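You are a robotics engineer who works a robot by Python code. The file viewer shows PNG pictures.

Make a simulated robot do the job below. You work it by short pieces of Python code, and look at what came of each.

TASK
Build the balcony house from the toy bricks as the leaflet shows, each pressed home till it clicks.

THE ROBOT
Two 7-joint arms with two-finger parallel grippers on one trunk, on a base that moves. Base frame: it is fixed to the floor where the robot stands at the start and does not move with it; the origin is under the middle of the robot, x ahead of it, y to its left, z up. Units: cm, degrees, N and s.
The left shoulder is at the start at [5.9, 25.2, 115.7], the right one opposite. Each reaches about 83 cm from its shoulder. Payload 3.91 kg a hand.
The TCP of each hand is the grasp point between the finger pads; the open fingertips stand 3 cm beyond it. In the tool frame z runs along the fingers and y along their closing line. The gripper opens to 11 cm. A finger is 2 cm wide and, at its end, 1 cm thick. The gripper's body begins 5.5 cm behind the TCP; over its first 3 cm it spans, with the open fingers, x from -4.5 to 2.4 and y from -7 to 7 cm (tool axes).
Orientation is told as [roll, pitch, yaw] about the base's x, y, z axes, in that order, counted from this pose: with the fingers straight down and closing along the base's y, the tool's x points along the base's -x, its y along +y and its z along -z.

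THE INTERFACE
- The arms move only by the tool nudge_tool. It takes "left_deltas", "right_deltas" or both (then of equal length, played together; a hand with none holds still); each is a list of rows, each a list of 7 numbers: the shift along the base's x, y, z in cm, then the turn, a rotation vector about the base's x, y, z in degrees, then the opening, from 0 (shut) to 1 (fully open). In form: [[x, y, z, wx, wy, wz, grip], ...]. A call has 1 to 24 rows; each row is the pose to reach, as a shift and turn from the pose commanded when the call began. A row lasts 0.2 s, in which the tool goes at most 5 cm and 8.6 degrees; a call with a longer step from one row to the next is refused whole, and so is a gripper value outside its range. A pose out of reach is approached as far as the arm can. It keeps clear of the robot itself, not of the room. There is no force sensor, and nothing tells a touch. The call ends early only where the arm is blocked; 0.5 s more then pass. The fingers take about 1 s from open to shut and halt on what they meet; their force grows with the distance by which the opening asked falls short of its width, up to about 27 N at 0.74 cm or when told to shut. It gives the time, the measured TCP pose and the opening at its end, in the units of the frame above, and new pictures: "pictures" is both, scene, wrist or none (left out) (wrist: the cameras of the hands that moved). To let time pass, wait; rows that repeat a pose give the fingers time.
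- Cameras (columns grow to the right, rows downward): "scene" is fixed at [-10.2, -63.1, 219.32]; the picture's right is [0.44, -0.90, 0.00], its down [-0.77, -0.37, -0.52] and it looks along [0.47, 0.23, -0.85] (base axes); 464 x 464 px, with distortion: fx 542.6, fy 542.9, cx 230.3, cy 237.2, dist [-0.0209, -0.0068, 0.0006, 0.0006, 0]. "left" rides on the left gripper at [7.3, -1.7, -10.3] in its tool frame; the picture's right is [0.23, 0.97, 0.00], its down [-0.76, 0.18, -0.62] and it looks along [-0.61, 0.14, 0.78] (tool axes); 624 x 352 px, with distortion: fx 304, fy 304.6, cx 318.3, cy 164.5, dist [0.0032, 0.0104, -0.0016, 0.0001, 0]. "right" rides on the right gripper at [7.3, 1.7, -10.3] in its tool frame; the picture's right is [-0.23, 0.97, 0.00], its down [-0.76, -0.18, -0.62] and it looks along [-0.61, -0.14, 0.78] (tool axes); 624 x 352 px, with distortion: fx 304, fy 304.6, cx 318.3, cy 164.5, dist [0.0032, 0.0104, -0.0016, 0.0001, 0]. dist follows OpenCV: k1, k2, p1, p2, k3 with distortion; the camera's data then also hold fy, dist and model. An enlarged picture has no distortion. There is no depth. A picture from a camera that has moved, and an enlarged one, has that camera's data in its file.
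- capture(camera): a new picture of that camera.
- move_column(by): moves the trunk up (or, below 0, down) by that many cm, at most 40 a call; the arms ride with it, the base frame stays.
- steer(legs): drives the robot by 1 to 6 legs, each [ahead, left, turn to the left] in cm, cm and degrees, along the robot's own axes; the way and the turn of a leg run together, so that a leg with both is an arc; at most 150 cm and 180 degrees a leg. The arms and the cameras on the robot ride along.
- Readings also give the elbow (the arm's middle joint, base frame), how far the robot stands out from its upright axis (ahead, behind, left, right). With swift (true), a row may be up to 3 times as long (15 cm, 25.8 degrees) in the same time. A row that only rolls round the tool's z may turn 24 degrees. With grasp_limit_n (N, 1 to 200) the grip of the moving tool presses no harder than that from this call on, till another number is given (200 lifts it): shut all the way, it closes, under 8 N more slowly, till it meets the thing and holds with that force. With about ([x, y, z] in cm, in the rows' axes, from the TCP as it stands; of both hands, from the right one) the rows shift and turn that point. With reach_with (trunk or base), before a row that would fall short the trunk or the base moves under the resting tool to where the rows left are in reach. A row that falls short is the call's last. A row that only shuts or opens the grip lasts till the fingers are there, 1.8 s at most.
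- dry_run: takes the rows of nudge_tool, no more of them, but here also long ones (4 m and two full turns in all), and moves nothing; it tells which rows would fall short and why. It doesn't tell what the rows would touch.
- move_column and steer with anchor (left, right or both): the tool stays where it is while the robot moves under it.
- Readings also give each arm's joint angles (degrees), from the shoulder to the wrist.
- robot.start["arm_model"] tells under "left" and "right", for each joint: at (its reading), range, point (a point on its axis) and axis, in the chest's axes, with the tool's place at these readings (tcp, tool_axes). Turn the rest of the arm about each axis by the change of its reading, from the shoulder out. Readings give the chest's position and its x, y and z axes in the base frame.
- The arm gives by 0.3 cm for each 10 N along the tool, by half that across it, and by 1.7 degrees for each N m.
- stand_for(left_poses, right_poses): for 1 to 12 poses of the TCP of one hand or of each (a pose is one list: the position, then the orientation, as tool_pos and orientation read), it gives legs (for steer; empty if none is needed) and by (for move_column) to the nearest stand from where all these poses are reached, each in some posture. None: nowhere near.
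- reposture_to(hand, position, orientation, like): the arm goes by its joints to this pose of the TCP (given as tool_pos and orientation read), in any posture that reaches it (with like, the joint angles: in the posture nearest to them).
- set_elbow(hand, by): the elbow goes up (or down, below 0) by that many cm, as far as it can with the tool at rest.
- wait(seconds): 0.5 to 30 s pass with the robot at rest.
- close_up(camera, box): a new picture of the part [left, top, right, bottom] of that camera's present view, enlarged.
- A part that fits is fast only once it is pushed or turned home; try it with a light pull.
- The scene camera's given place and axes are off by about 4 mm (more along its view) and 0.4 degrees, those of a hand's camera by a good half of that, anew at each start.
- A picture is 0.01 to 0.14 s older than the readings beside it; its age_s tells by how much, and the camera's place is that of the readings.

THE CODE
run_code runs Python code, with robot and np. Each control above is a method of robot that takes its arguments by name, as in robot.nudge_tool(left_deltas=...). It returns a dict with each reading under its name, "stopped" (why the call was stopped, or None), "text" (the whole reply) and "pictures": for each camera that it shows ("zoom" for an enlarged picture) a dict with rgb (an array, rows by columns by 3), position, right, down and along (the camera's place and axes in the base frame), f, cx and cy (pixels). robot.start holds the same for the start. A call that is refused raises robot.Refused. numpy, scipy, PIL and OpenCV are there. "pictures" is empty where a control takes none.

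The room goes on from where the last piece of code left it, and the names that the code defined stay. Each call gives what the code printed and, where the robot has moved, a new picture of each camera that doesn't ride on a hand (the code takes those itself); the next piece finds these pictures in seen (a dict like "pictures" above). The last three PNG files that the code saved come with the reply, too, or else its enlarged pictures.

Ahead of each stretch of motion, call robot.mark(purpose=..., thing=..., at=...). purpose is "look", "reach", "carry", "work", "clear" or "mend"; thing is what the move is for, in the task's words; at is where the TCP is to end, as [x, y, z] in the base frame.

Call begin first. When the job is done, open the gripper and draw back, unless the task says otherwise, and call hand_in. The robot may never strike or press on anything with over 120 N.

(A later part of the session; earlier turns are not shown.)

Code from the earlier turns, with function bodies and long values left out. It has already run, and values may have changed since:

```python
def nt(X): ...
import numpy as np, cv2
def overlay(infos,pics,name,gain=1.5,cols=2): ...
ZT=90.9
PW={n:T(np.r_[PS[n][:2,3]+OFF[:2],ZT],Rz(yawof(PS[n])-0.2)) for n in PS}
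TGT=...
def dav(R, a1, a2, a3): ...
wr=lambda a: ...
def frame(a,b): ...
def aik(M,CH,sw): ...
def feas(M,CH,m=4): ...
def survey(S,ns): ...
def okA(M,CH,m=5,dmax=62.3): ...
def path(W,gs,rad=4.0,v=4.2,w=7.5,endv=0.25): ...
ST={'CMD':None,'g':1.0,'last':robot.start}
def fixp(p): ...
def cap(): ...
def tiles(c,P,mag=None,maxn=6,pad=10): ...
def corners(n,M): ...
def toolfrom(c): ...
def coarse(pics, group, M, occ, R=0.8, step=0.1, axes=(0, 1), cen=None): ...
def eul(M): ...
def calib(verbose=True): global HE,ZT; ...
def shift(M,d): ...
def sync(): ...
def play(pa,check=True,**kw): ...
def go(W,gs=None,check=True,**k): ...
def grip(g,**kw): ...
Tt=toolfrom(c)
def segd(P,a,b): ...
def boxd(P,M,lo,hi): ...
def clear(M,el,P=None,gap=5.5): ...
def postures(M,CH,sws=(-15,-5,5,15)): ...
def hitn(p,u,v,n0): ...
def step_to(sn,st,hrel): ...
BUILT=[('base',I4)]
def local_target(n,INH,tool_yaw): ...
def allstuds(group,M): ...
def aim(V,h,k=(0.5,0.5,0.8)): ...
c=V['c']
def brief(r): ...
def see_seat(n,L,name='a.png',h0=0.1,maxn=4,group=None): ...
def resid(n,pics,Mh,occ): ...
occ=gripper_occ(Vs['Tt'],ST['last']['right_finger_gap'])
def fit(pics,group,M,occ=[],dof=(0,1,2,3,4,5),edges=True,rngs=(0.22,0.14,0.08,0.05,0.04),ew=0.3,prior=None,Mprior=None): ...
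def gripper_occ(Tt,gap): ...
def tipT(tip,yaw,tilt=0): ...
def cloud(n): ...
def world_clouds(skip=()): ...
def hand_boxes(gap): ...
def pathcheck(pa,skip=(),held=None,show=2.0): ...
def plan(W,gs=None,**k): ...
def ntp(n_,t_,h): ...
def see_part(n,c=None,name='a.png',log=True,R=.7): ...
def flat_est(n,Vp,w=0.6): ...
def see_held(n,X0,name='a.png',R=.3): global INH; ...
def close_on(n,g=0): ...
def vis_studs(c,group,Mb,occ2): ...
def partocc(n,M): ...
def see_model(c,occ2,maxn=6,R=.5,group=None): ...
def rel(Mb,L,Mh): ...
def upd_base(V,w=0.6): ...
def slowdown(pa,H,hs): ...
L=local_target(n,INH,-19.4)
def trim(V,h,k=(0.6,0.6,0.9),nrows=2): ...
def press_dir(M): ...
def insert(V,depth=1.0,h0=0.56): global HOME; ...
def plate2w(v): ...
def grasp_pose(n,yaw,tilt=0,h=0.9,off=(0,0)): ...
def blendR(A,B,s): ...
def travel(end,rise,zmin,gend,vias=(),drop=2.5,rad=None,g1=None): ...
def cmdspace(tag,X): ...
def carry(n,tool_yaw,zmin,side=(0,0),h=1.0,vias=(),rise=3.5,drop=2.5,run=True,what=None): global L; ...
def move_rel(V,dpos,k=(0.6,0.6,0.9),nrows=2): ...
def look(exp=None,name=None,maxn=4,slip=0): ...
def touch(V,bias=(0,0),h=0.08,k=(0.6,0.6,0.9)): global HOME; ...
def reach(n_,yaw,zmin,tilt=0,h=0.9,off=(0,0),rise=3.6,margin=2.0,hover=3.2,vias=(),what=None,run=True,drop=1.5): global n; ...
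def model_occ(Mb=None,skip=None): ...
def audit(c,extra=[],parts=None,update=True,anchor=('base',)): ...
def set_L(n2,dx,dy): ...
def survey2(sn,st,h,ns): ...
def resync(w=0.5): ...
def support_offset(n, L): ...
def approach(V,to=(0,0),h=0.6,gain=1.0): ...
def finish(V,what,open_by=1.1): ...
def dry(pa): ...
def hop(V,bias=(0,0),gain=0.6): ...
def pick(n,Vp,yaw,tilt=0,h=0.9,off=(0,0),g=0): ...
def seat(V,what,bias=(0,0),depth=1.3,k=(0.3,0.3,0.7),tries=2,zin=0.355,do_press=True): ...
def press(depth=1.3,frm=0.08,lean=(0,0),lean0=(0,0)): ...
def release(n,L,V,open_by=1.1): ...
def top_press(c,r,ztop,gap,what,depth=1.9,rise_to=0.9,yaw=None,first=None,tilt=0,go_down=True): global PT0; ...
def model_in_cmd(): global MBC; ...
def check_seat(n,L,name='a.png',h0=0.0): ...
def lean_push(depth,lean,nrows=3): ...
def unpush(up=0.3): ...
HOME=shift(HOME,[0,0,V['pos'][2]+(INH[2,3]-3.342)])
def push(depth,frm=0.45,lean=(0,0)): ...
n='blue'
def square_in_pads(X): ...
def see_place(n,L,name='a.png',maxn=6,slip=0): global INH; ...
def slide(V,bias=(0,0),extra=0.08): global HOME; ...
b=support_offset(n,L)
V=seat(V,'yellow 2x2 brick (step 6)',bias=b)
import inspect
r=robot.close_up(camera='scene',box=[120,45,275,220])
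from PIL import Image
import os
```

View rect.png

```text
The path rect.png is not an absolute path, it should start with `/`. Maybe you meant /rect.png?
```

View /workdir/runs/start0/rect1.png

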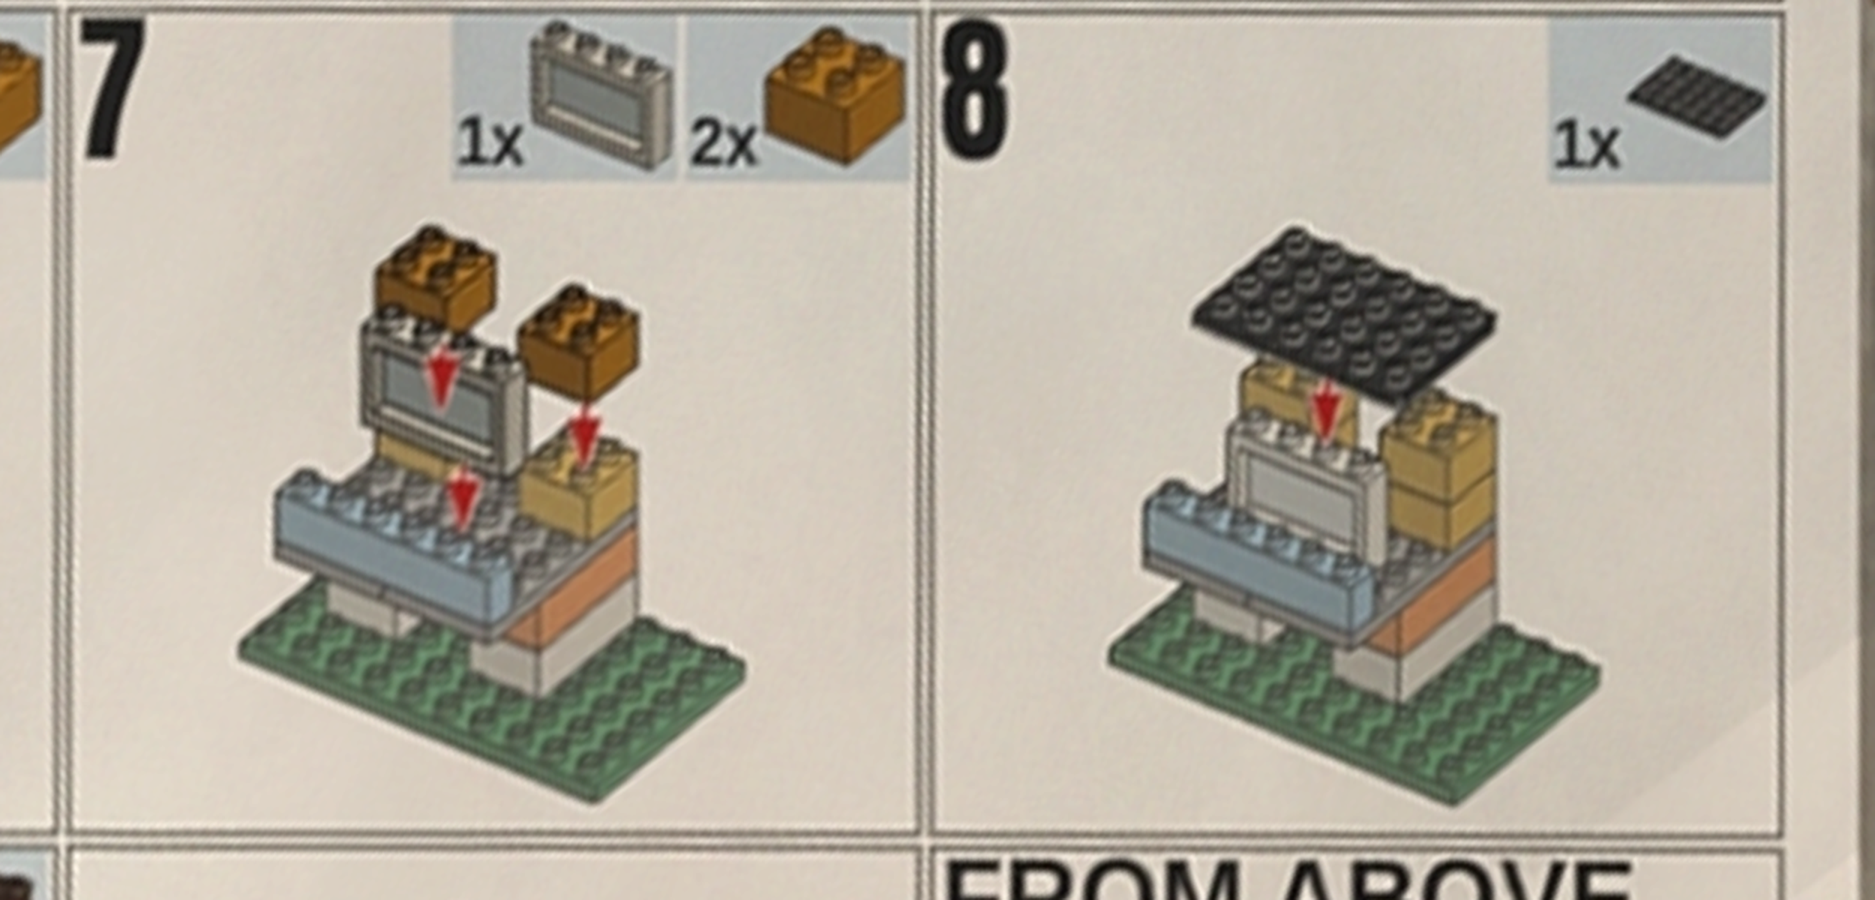

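View /workdir/runs/start0/rect2.png

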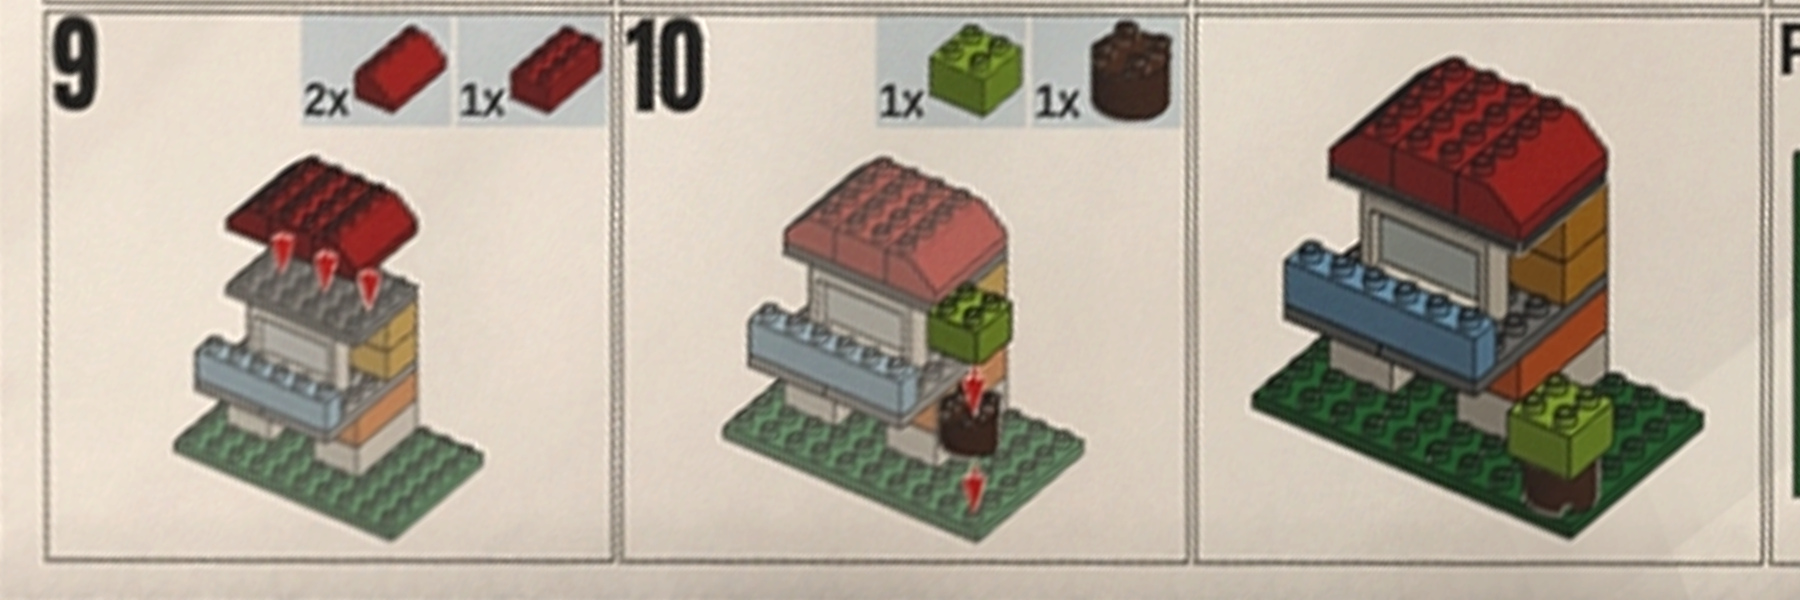

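```python
print(ST['CMD'][:3,3], ZT)
pa=reach('yellowD',36.3,zmin=ZT+7.5+4.5,tilt=6,h=.85,run=False); dry(pa)
print(np.array([p[0][:3,3] for p in pa]).round(1))
```

```text
[ 67.871 -64.838  99.974] 90.8634763871356
clearances: tip-yellowB 0.49@0, tip-table 0.74@17, tip-yellowD 1.00@17, tip-greyB 1.13@0, finger-yellowD 1.31@17, tip-leaflet 3.31@17, finger-leaflet 3.77@17 | rows 18
   dry: every row is in reach
[[ 67.9 -64.8 101.5]
 [ 67.7 -63.3 103.5]
 [ 67.4 -59.  103.5]
 [ 67.1 -54.6 103.4]
 [ 66.7 -50.3 103.4]
 [ 66.4 -46.  103.3]
 [ 66.  -41.7 103.3]
 [ 65.7 -37.4 103.2]
 [ 65.3 -33.  103.1]
 [ 65.  -28.7 103.1]
 [ 64.6 -24.4 103. ]
 [ 64.3 -20.1 103. ]
 [ 63.9 -15.8 102.9]
 [ 63.7 -12.7 101.5]
 [ 63.7 -12.5  99.1]
 [ 63.7 -12.5  98. ]]
at 178 s; pictures: scene
```

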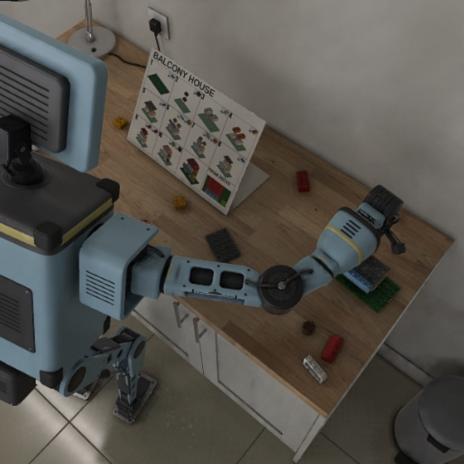

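```python
Vp=reach('yellowD',36.3,zmin=ZT+7.5+4.5,tilt=6,h=.85,what='yellow 2x2 brick (step 6)')
```

```text
clearances: tip-yellowB 0.49@0, tip-table 0.74@17, tip-yellowD 1.00@17, tip-greyB 1.13@0, finger-yellowD 1.31@17, tip-leaflet 3.31@17, finger-leaflet 3.77@17 | rows 18
t 181.2 stop None | tcp [63.66, -12.41, 98.2] [-0.2, -6.0, 36.4] gap 5.17 q [95, 49, -66, 132, 82, -101, 43] elbow [54.34, -42.46, 109.11] chest [29.29, 5.93, 116.75]
   tcp-cmd [-0.024  0.105  0.154] rows 16
yellowD score 0.36 d [ 0.039 -0.051 -0.013] rp [0.089 0.003] dyaw -0.31 173 0.19 | in tool [ 0.491 -0.093  7.309]
at 181 s; pictures: scene, a.png
```

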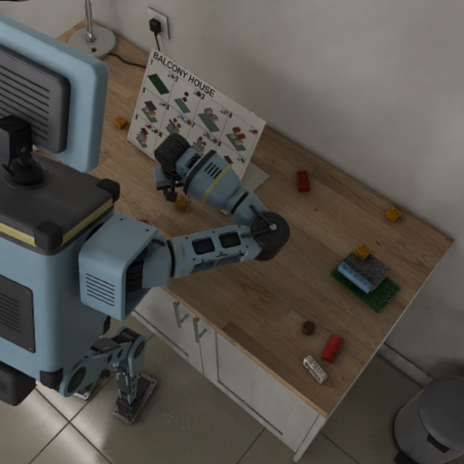

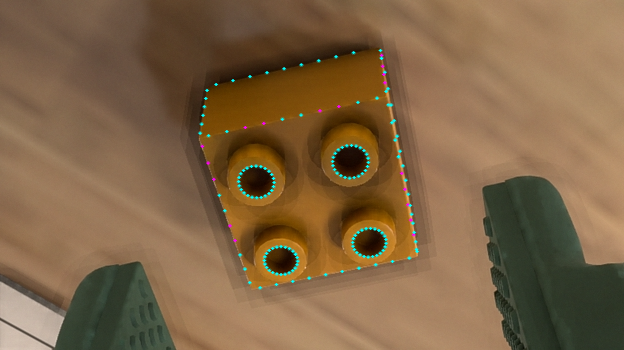

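```python
pick('yellowD',Vp,36.3,tilt=6,h=.85)
pa=carry('yellowD',-19.4,zmin=ZT+7.5+5.8,run=False); dry(pa)
print(np.array([p[0][:3,3] for p in pa]).round(1)[[0,1,2,-4,-3,-2,-1]])
```

```text
clearances: tip-table 0.64@4, tip-yellowD 0.99@2, tip-leaflet 3.27@4, finger-leaflet 3.70@4 | rows 5
t 182.6 stop None | tcp [63.67, -12.55, 94.87] [-0.1, -5.9, 35.8] gap 5.17 q [92, 50, -70, 132, 77, -97, 42] elbow [53.42, -42.85, 108.2] chest [29.21, 6.05, 116.78]
   tcp-cmd [-0.038 -0.004  0.12 ] rows 5
yellowD score 0.38 d [-0.021 -0.087  0.029] rp [ 0.246 -0.069] dyaw 0.08 339 0.23 | in tool [-0.024  0.022  4.073]
   expected in tool [ 0.089 -0.     3.995]
t 183.3 stop None | tcp [63.68, -12.55, 94.89] [-0.1, -6.0, 35.8] gap 3.06 q [92, 50, -70, 132, 77, -97, 42] elbow [53.42, -42.85, 108.2] chest [29.21, 6.05, 116.78]
   tcp-cmd [-0.028 -0.004  0.14 ] rows 1
held yellowD score 0.36 in tool [-0.039 -0.004  4.118] rp world [ 0.464 -0.313] vs before [-0.015 -0.004  0.045] [-0.231 -0.23  -0.003] 143 0.23
clearances: held-table 0.54@0, held-greyA 0.57@17, held-orangeA 1.21@17, held-brownA 1.25@17, tip-greyA 1.41@17, tip-table 1.41@0 | rows 18
   dry: every row is in reach
[[ 63.7 -12.5  96.3]
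 [ 63.7 -12.5  99.3]
 [ 63.7 -13.1 103.5]
 [ 65.2 -65.6 104.2]
 [ 65.3 -69.4 104. ]
 [ 65.4 -70.6 102.2]
 [ 65.4 -70.6 101.1]]
at 183 s; pictures: scene, a.png
```

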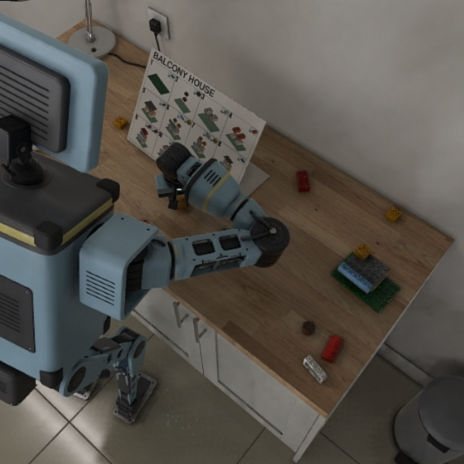

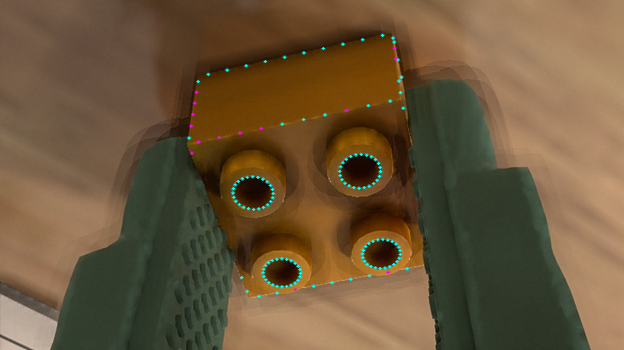

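```python
V=carry('yellowD',-19.4,zmin=ZT+7.5+5.8,what='yellow 2x2 brick (step 6)')
b=support_offset(n,L); print('b',b)
```

```text
clearances: held-table 0.54@0, held-greyA 0.57@17, held-orangeA 1.21@17, held-brownA 1.25@17, tip-greyA 1.41@17, tip-table 1.41@0 | rows 18
t 187.3 stop None | tcp [65.54, -70.61, 100.94] [-0.6, -5.4, -19.6] gap 3.06 q [95, 80, -55, 50, 77, -95, -12] elbow [39.6, -51.2, 115.27] chest [29.1, 6.05, 117.09]
   tcp-cmd [ 0.161 -0.007 -0.135] rows 18
model: d [-0.088  0.044  0.024] [   0.117    0.006 -109.286] score 0.39 studs 25 844 0.38 sd [0.001 0.003 0.013 0.012]
held: in tool [-0.034 -0.013  4.112] moved [ 0.005 -0.009 -0.006] [0.185 0.1   0.046] 142 0.15
HELD vs HOME: pos [0.066 0.048 0.954] rot [-0.484 -0.195 -0.169]
   cmd-space yellowD model [ 63.285 -68.164  90.89 ] -109.16
b [0.   0.02]
at 187 s; pictures: scene, a.png
```

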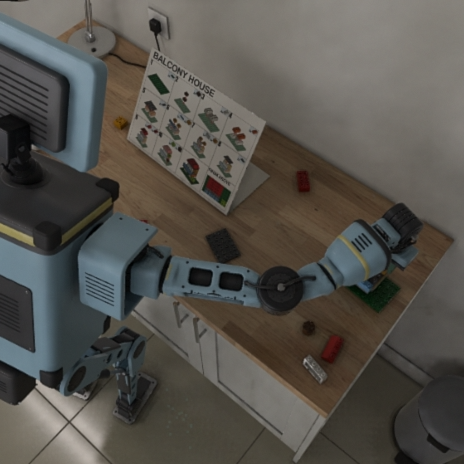

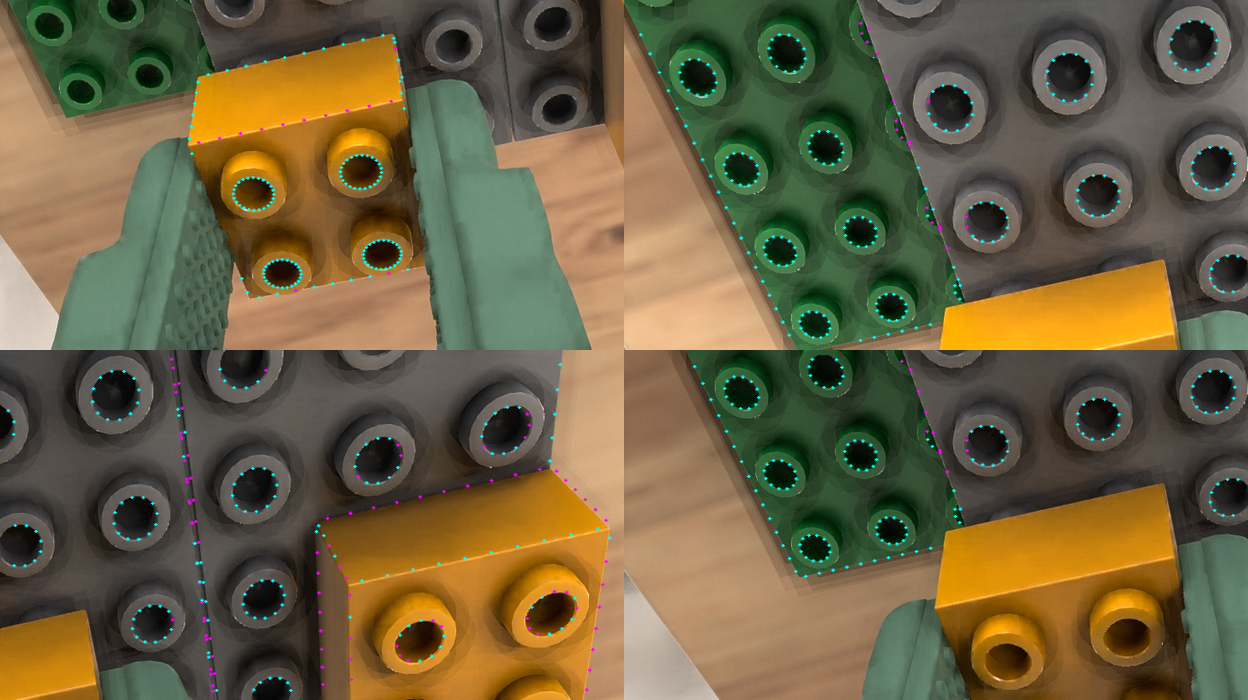

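```python
V=approach(V,b,h=.58,gain=.85)
```

```text
t 188.2 stop None | tcp [65.35, -70.48, 100.64] [-0.2, -5.8, -19.6] gap 3.06 q [94, 80, -55, 50, 78, -94, -12] elbow [39.13, -51.54, 115.22] chest [29.11, 6.06, 117.09]
   tcp-cmd [-0.008  0.065 -0.059] rows 2
model: d [ 0.051  0.013 -0.02 ] [   0.122   -0.121 -109.285] score 0.39 studs 25 816 0.37 sd [0.001 0.003 0.012 0.011]
held: in tool [-0.036 -0.016  4.114] moved [-0.002 -0.003  0.002] [ 0.053 -0.014  0.025] 142 0.15
HELD vs HOME: pos [-0.005  0.087  0.635] rot [-0.088  0.168 -0.195]
   cmd-space yellowD model [ 63.192 -68.192  90.833] -109.03
   >>> move error [-0.014  0.063  0.055]
at 188 s; pictures: scene, a.png
```

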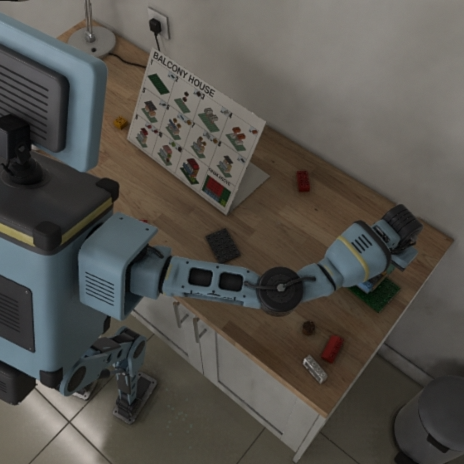

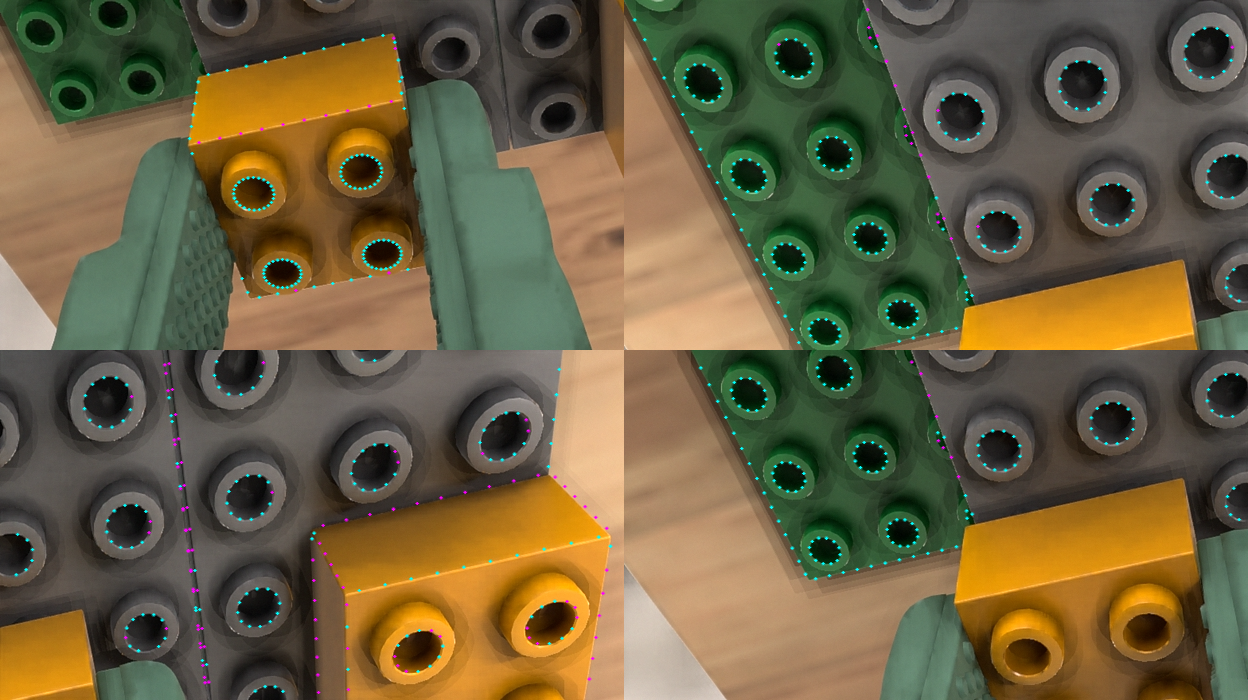

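```python
V=seat(V,'yellow 2x2 brick (step 6)',bias=b)
print(V['pos'],V['rot'])
```

```text
t 189.0 stop None | tcp [65.34, -70.63, 100.41] [-0.2, -6.0, -19.0] gap 3.06 q [93, 81, -55, 51, 79, -93, -12] elbow [38.86, -51.8, 115.08] chest [29.08, 6.1, 117.09]
   tcp-cmd [ 0.048 -0.104  0.267] rows 3
model: d [ 0.05  -0.002 -0.101] [   0.166   -0.133 -109.244] score 0.39 studs 24 770 0.37 sd [0.001 0.002 0.012 0.012]
held: in tool [-0.04  -0.018  4.119] moved [-0.004 -0.001  0.006] [ 0.032 -0.024  0.002] 129 0.17
HELD vs HOME: pos [ 0.05  -0.064  0.367] rot [0.218 0.067 0.221]
   cmd-space yellowD model [ 63.282 -68.153  90.555] -109.31
   >>> move error [ 0.05  -0.084  0.287]
not entered: slide
t 190.1 stop None | tcp [65.33, -70.63, 100.41] [-0.2, -6.0, -19.0] gap 3.06 q [93, 81, -54, 51, 79, -93, -12] elbow [38.86, -51.8, 115.08] chest [29.08, 6.08, 117.09]
   tcp-cmd [-0.039 -0.119  0.267] rows 4
model: d [-0.053  0.069 -0.069] [   0.172   -0.132 -109.249] score 0.39 studs 24 769 0.36 sd [0.001 0.002 0.012 0.012]
held: in tool [-0.033 -0.016  4.111] moved [ 0.007  0.001 -0.009] [-0.016  0.031 -0.016] 129 0.18
HELD vs HOME: pos [0.083 0.007 0.373] rot [0.131 0.135 0.208]
   cmd-space yellowD model [ 63.297 -68.087  90.552] -109.28
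not entered: slide
t 191.1 stop None | tcp [65.53, -70.49, 100.38] [-0.1, -6.0, -19.0] gap 3.06 q [93, 80, -54, 52, 79, -93, -12] elbow [38.86, -51.8, 115.08] chest [29.1, 6.07, 117.09]
   tcp-cmd [ 0.129 -0.039  0.237] rows 4
model: d [0.09  0.131 0.124] [   0.267    0.019 -109.274] score 0.39 studs 25 777 0.37 sd [0.001 0.002 0.012 0.011]
held: in tool [-0.037 -0.018  4.116] moved [-0.004 -0.002  0.006] [ 0.024 -0.001 -0.002] 129 0.16
HELD vs HOME: pos [-0.101  0.088  0.369] rot [0.023 0.062 0.286]
   cmd-space yellowD model [ 63.21  -68.173  90.547] -109.36
NOT ENTERED
[-0.101  0.088  0.369] [0.023 0.062 0.286]
at 191 s; pictures: scene, a.png
```

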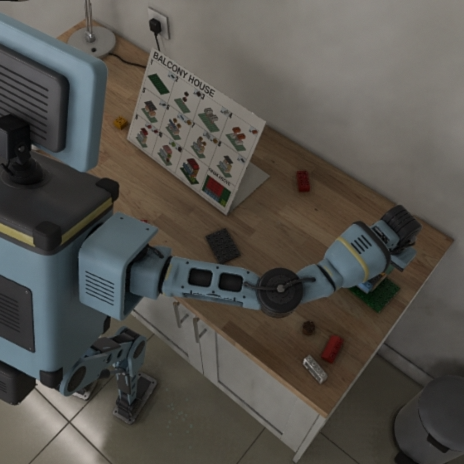

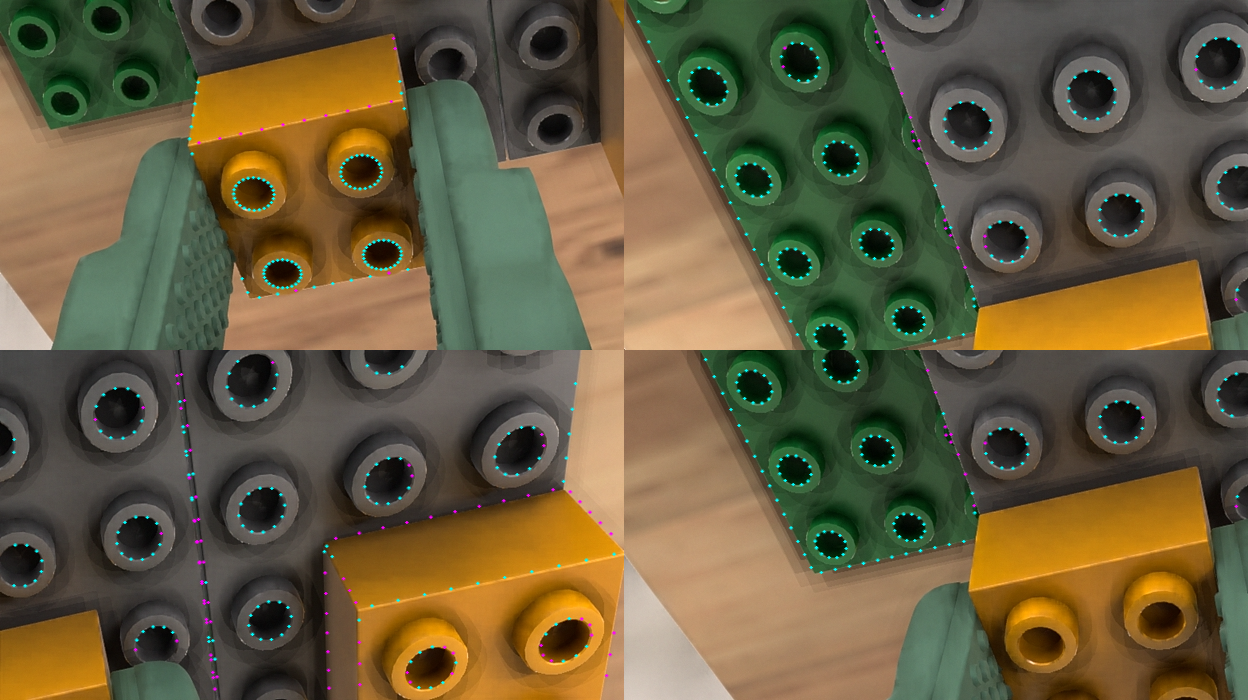

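```python
V=slide(V,b,extra=0.02)
```

```text
t 192.2 stop None | tcp [65.27, -70.65, 100.44] [-0.2, -6.0, -19.1] gap 3.06 q [93, 81, -54, 51, 79, -93, -12] elbow [38.86, -51.8, 115.08] chest [29.07, 6.09, 117.09]
   tcp-cmd [-0.053 -0.141  0.297] rows 4
model: d [-0.042 -0.007  0.01 ] [   0.122    0.025 -109.218] score 0.39 studs 24 775 0.37 sd [0.001 0.003 0.012 0.012]
held: in tool [-0.041 -0.018  4.118] moved [-0.004 -0.     0.001] [-0.019 -0.048  0.017] 130 0.16
HELD vs HOME: pos [ 0.097 -0.004  0.368] rot [0.182 0.079 0.213]
   cmd-space yellowD model [ 63.275 -68.075  90.552] -109.31
at 192 s; pictures: scene, a.png
```

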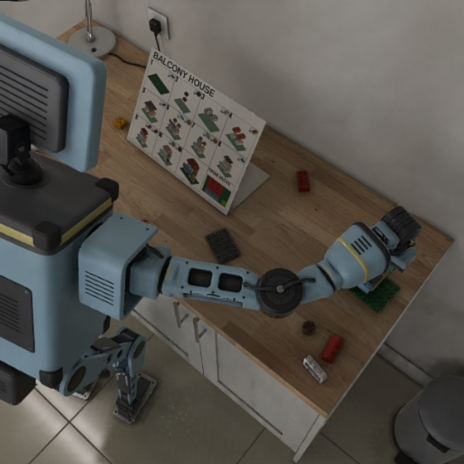

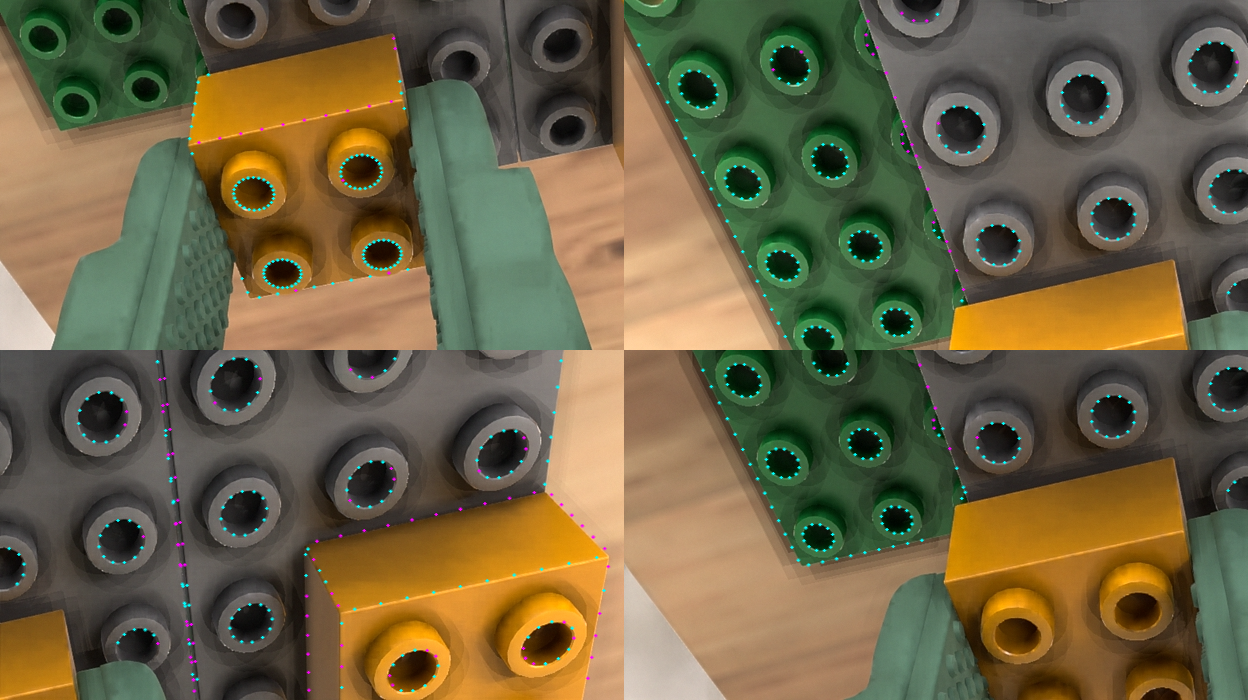

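```python
def rub(V,bias=(0,0),gain=1.0,load=0.09):
    """slide under a light load, so that the part drops in as it passes the centre"""
    global HOME
    e=np.array(bias)-V['pos'][:2]; d=plate2w([*(e*gain),0]); d[2]=0; g=ST['g']
    defl=ST['last']['right_tool_pos'][2]-ST['CMD'][2,3]; C=ST['CMD']; up=max(0,defl-load)
    rows=[(shift(C,[0,0,up]),g),(shift(C,.5*d+[0,0,up]),g),(shift(C,d+[0,0,up-.03]),g),(shift(C,d+[0,0,up-.1]),g)]
    HOME=shift(HOME,d); play(rows,check=False); return look()
V=rub(V,b,gain=1.0)
```

```text
t 193.1 stop None | tcp [65.26, -70.5, 100.55] [-0.2, -5.8, -19.0] gap 3.06 q [93, 81, -54, 52, 79, -93, -12] elbow [39.02, -51.65, 114.93] chest [29.1, 6.06, 117.09]
   tcp-cmd [-0.117 -0.074  0.3  ] rows 4
model: d [ 0.038 -0.06  -0.023] [   0.169   -0.057 -109.193] score 0.39 studs 24 782 0.38 sd [0.001 0.002 0.012 0.012]
held: in tool [-0.039 -0.017  4.118] moved [0.001 0.001 0.001] [0.012 0.032 0.013] 129 0.16
HELD vs HOME: pos [ 0.036 -0.092  0.375] rot [-0.079  0.134  0.226]
   cmd-space yellowD model [ 63.412 -68.089  90.637] -109.33
at 193 s; pictures: scene, a.png
```

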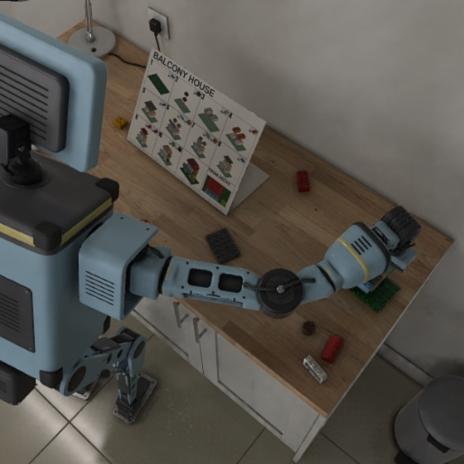

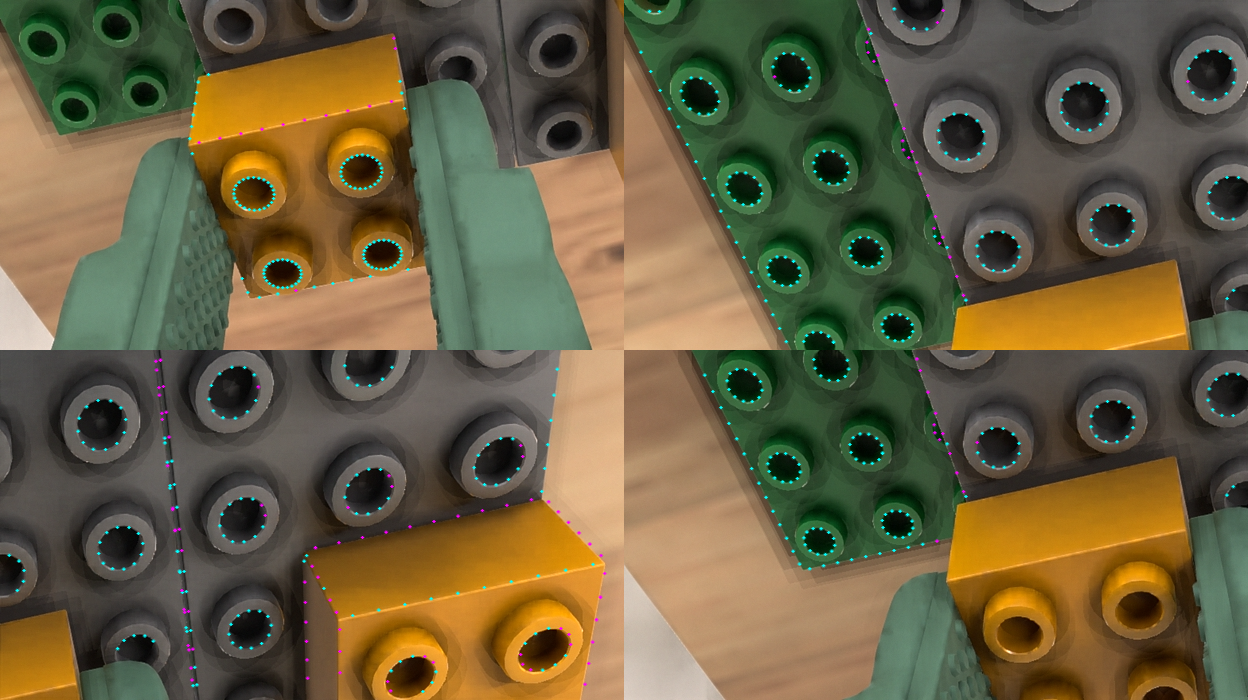

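```python
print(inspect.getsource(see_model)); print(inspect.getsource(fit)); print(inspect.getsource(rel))
c=V['c']; Tt=V['Tt']; occ=gripper_occ(Tt,ST['last']['right_finger_gap'])+partocc(n,V['Mh'])
for names in (['greyA'],['greyB'],['greyA','greyB'],['base'],['yellowB']):
    grp=[x for x in BUILT if x[0] in names]
    try:
        Mb2,ib,pb=see_model(c,occ+model_occ(V['Mb']),6,group=grp)
        print(names,rel(Mb2,L,V['Mh']))
    except Exception as e: print(names,e)
```

```text
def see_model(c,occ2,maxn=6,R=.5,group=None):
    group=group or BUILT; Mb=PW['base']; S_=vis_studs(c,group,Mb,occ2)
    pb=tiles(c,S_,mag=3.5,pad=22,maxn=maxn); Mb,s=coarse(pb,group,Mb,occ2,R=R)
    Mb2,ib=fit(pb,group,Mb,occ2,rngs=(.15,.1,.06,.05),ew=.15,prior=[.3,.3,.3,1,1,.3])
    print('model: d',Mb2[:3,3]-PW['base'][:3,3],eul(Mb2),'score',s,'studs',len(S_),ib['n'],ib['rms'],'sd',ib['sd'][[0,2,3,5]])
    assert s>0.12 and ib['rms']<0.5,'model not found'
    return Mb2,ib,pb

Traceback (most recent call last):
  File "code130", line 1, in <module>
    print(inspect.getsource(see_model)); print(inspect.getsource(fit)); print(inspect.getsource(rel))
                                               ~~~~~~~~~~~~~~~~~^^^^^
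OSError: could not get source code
at 193 s; pictures: none, as the robot has not moved
```

```python
c=V['c']; Tt=V['Tt']; occ=gripper_occ(Tt,ST['last']['right_finger_gap'])+partocc(n,V['Mh'])
res={}
for names in (['greyA'],['greyB'],['greyA','greyB'],['base'],['yellowB']):
    grp=[x for x in BUILT if x[0] in names]
    try:
        oc=occ+[o for nn,LL in BUILT if nn not in names for o in partocc(nn,V['Mb']@LL)]
        Mb2,ib,pb=see_model(c,oc,6,group=grp); res[names[0]]=(ib,pb)
        print('   ',names,rel(Mb2,L,V['Mh']))
    except Exception as e: print(names,repr(e))
overlay([res['greyA'][0]],res['greyA'][1][:4],'a.png')
```

```text
model: d [-0.065  0.023  0.032] [  -0.557    0.114 -109.093] score 0.37 studs 6 104 0.21 sd [0.002 0.006 0.075 0.03 ]
    ['greyA'] (array([ 0.044, -0.073,  0.371]), array([ 0.647, -0.039,  0.127]))
model: d [-0.046 -0.023  0.045] [  -0.203   -0.24  -109.195] score 0.38 studs 6 160 0.23 sd [0.003 0.006 0.049 0.022]
    ['greyB'] (array([ 0.034, -0.069,  0.329]), array([0.293, 0.316, 0.23 ]))
model: d [-0.021 -0.002  0.012] [  -0.122    0.018 -109.16 ] score 0.39 studs 12 618 0.28 sd [0.001 0.002 0.035 0.015]
    ['greyA', 'greyB'] (array([ 0.04 , -0.08 ,  0.365]), array([0.211, 0.058, 0.194]))
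model: d [ 0.005 -0.031  0.017] [   0.108    0.493 -109.016] score 0.39 studs 8 243 0.24 sd [0.002 0.008 0.074 0.028]
    ['base'] (array([-0.017, -0.096,  0.36 ]), array([-0.019, -0.417,  0.05 ]))
model: d [-0.038 -0.034  0.017] [  -0.096   -0.126 -109.367] score 0.36 studs 4 149 0.14 sd [0.004 0.004 0.035 0.021]
    ['yellowB'] (array([ 0.006, -0.065,  0.354]), array([0.185, 0.202, 0.401]))
at 193 s; pictures: a.png
```

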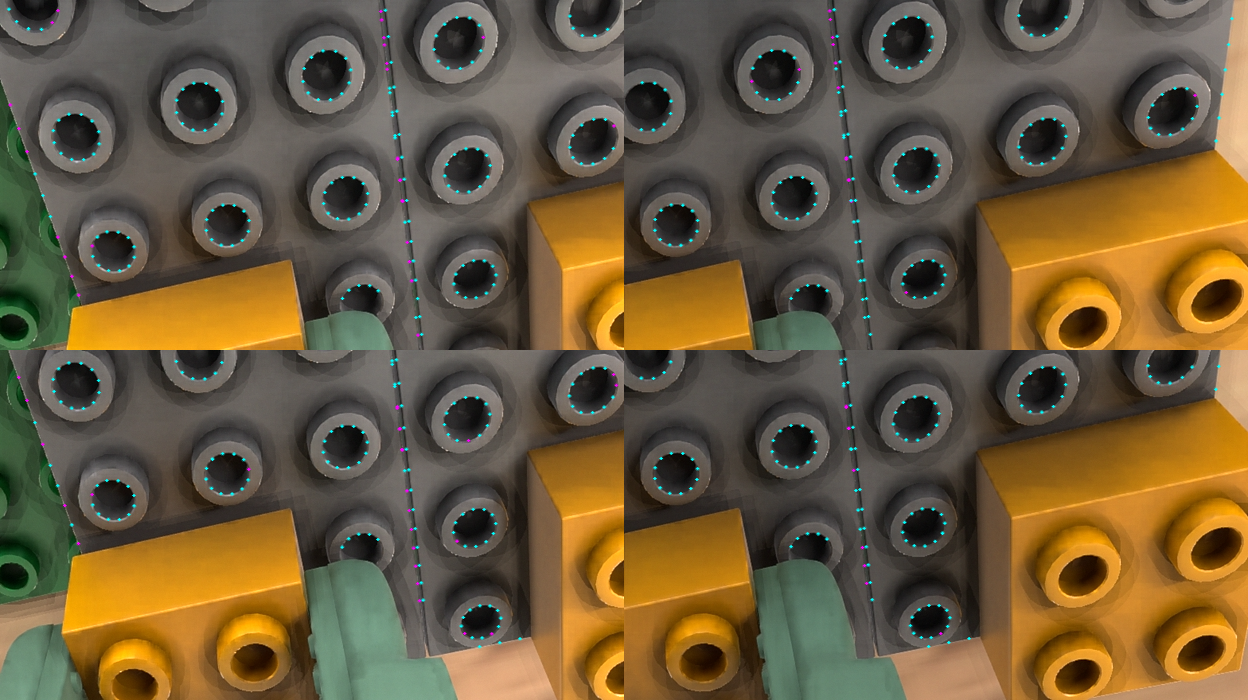

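```python
def rub(V,bias=(0,0),gain=1.0,zc=0.30):
    """slide under a light load (commanded height zc over home), so that the part drops in as it passes the centre"""
    global HOME
    e=np.array(bias)-V['pos'][:2]; d=plate2w([*(e*gain),0]); d[2]=0; g=ST['g']
    rows=[(shift(HOME,[0,0,zc]),g),(shift(HOME,.5*d+[0,0,zc]),g),(shift(HOME,d+[0,0,zc-.03]),g),(shift(HOME,d+[0,0,.12]),g)]
    HOME=shift(HOME,d); play(rows,check=False); return look()
V=rub(V,b,gain=0.9)
```

```text
t 194.1 stop None | tcp [65.47, -70.58, 100.31] [-0.2, -5.9, -19.0] gap 3.06 q [93, 80, -54, 51, 79, -93, -12] elbow [39.3, -51.54, 114.78] chest [29.1, 6.07, 117.09]
   tcp-cmd [-0.013 -0.152  0.127] rows 4
model: d [0.026 0.002 0.093] [   0.169   -0.013 -109.003] score 0.39 studs 25 779 0.38 sd [0.001 0.003 0.012 0.012]
held: in tool [-0.036 -0.016  4.114] moved [ 0.003  0.001 -0.004] [-0.02   0.001 -0.03 ] 130 0.18
HELD vs HOME: pos [0.001 0.063 0.298] rot [0.033 0.131 0.089]
   cmd-space yellowD model [ 63.339 -68.072  90.659] -109.16
at 194 s; pictures: scene, a.png
```

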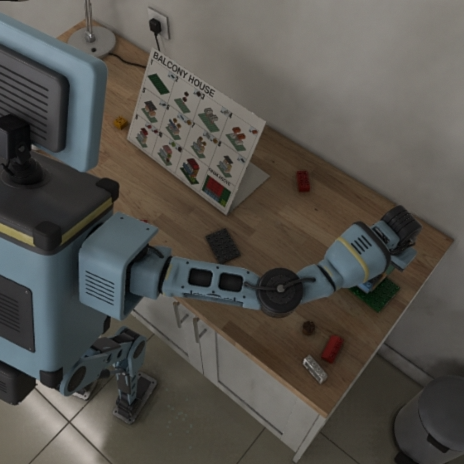

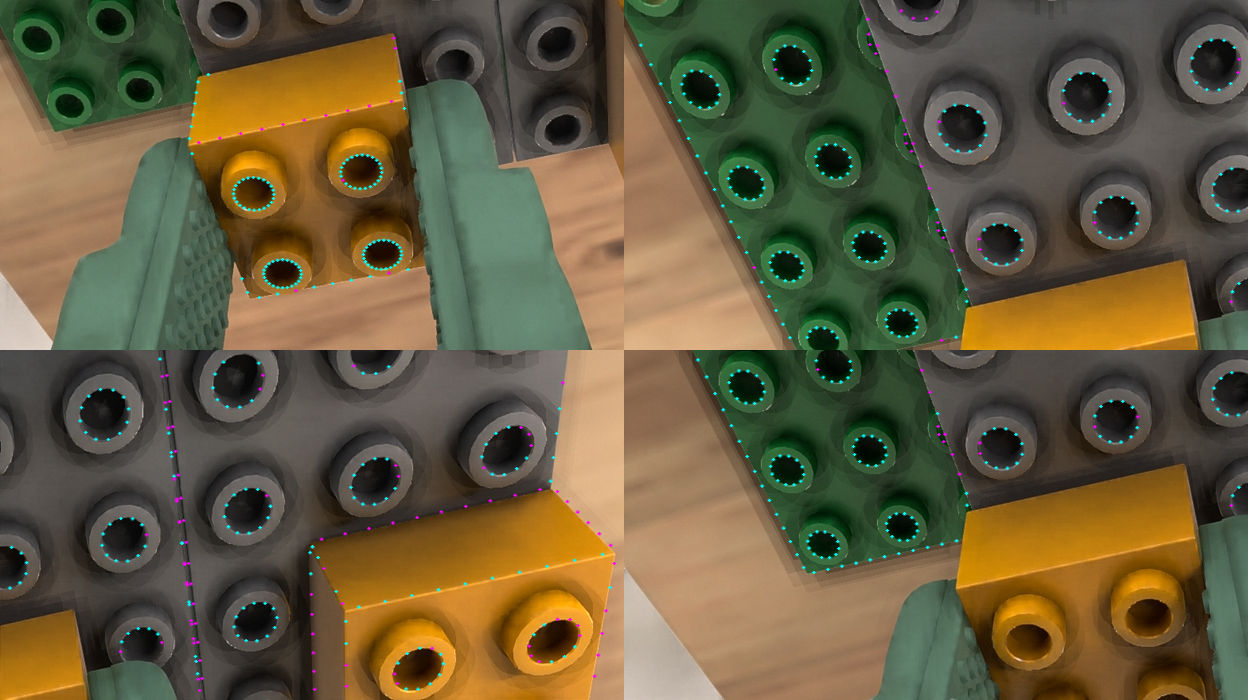

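```python
press(1.25,frm=.12); V=look(slip=.3)
finish(V,'yellow 2x2 brick (step 6)')
```

```text
t 195.1 stop None | tcp [65.36, -70.38, 100.0] [-0.3, -6.2, -19.2] gap 3.06 q [92, 80, -54, 51, 79, -92, -12] elbow [39.19, -51.21, 115.04] chest [28.9, 6.25, 117.14]
   tcp-cmd [-0.181  0.074  1.187] rows 4
model: d [-0.013 -0.042  0.086] [   0.113   -0.074 -108.993] score 0.39 studs 24 739 0.38 sd [0.001 0.002 0.012 0.012]
held: in tool [-0.037 -0.019  4.115] moved [-0.001 -0.003  0.001] [0.    0.118 0.006] 127 0.19
HELD vs HOME: pos [ 0.002  0.07  -0.056] rot [0.181 0.041 0.01 ]
   cmd-space yellowD model [ 63.368 -68.083  89.659] -109.09
t 196.4 stop None | tcp [65.55, -70.5, 100.01] [-0.3, -5.8, -19.0] gap 4.24 q [92, 80, -54, 51, 79, -93, -12] elbow [39.14, -51.45, 114.83] chest [29.07, 5.94, 117.09]
   tcp-cmd [ 0.064 -0.07   0.009] rows 5
model: d [ 0.066  0.05  -0.016] [   0.084   -0.022 -108.997] score 0.39 studs 23 700 0.39 sd [0.001 0.003 0.012 0.013]
SEAT yellowD pos [-0.004  0.03  -0.014] rot [-0.023  0.023 -0.076] 148 0.13 | tips vs stud tops -1.42
at 196 s; pictures: scene, a.png
```

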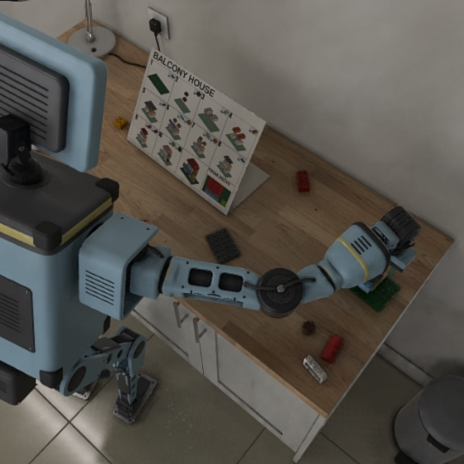

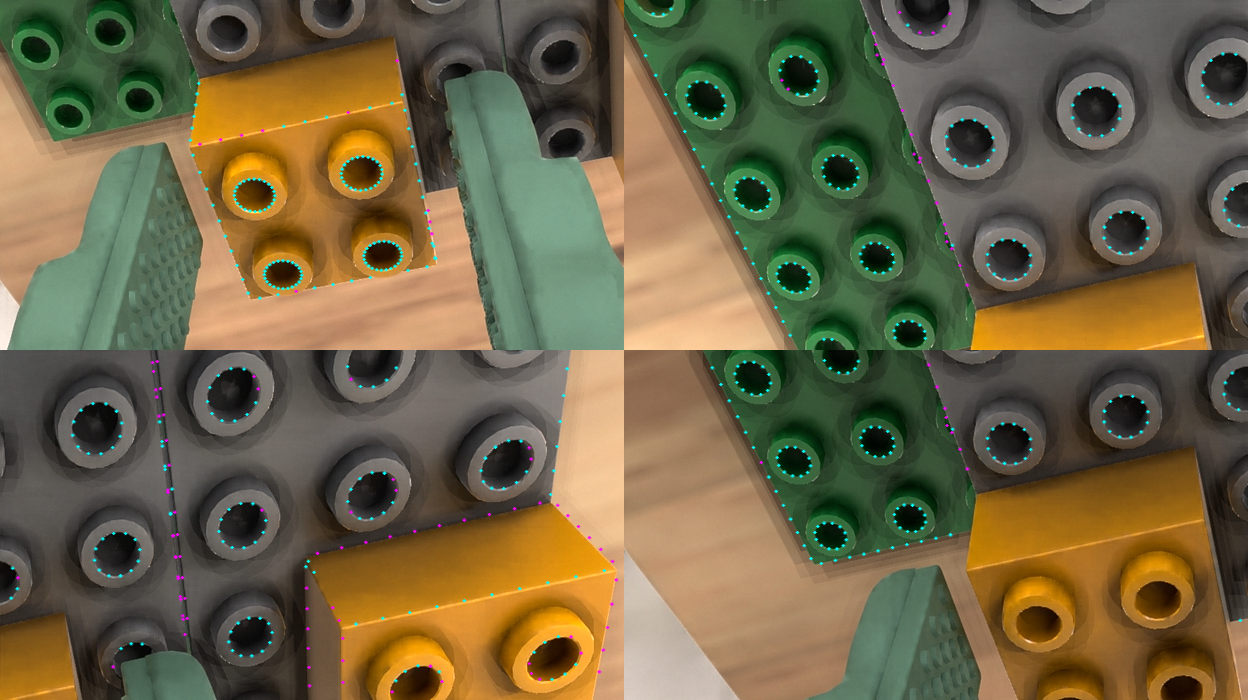

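```python
for tl,hh in ((25,1.05),(30,1.1),(35,1.1)):
    print('tilt',tl)
    pa=reach('yellowC',-14,zmin=ZT+7.5+4.5,tilt=tl,h=hh,vias=[ntp(64,-14,12),ntp(59,10,11),ntp(60,30,9)],run=False); dry(pa)
print(nt(PW['yellowC'][:3,3]),nt(PW['lime'][:3,3]),nt(PW['slopeB'][:3,3]),nt(ST['CMD'][:3,3]))
```

```text
tilt 25
clearances: tip-yellowD 0.45@0, tip-table 0.61@29, tip-yellowC 1.00@29, tip-greyA 1.02@0, tip-greyB 1.08@0, finger-leaflet 1.16@29, finger-yellowC 1.16@29, finger-yellowD 1.45@0, tip-leaflet 1.80@29, body-leaflet 2.35@29 | rows 30
   dry: right hand would fall short: row 10, 11, 12, 13, 14, 15, 16 (row 10: joint 4 at its end (1 is at the shoulder); short by 0.7 cm and 0.0 degrees; another posture of the arm reaches the last pose; with reach_with the robot looks for a place from which the rows a
tilt 30
clearances: tip-yellowD 0.45@0, tip-table 0.58@29, tip-yellowC 1.00@29, tip-greyA 1.02@0, tip-greyB 1.08@0, finger-yellowC 1.14@29, finger-leaflet 1.16@29, finger-yellowD 1.45@0, tip-leaflet 1.79@29, body-leaflet 3.09@29 | rows 30
   dry: right hand would fall short: row 10, 11, 12, 13, 14, 15, 16, 17 (row 10: joint 4 at its end (1 is at the shoulder); short by 2.2 cm and 1.0 degrees; another posture of the arm reaches the last pose; with reach_with the robot looks for a place from which the ro
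tilt 35
clearances: tip-yellowD 0.45@0, tip-table 0.50@29, tip-yellowC 1.00@29, tip-greyA 1.02@0, tip-greyB 1.08@0, finger-yellowC 1.10@29, finger-leaflet 1.16@29, finger-yellowD 1.45@0, tip-leaflet 1.79@29, body-leaflet 3.79@29 | rows 30
   dry: right hand would fall short: row 10, 11, 12, 13, 14, 15, 16, 17, 18, 19 (row 10: joint 4 at its end (1 is at the shoulder); short by 3.3 cm and 1.0 degrees; another posture of the arm reaches the last pose; with reach_with the robot looks for a place from whic
[75.98  38.567 90.863] [47.899 38.782 90.863] [51.414  7.657 90.863] [ 80.579 -52.495 100.001]
at 196 s; pictures: scene
```

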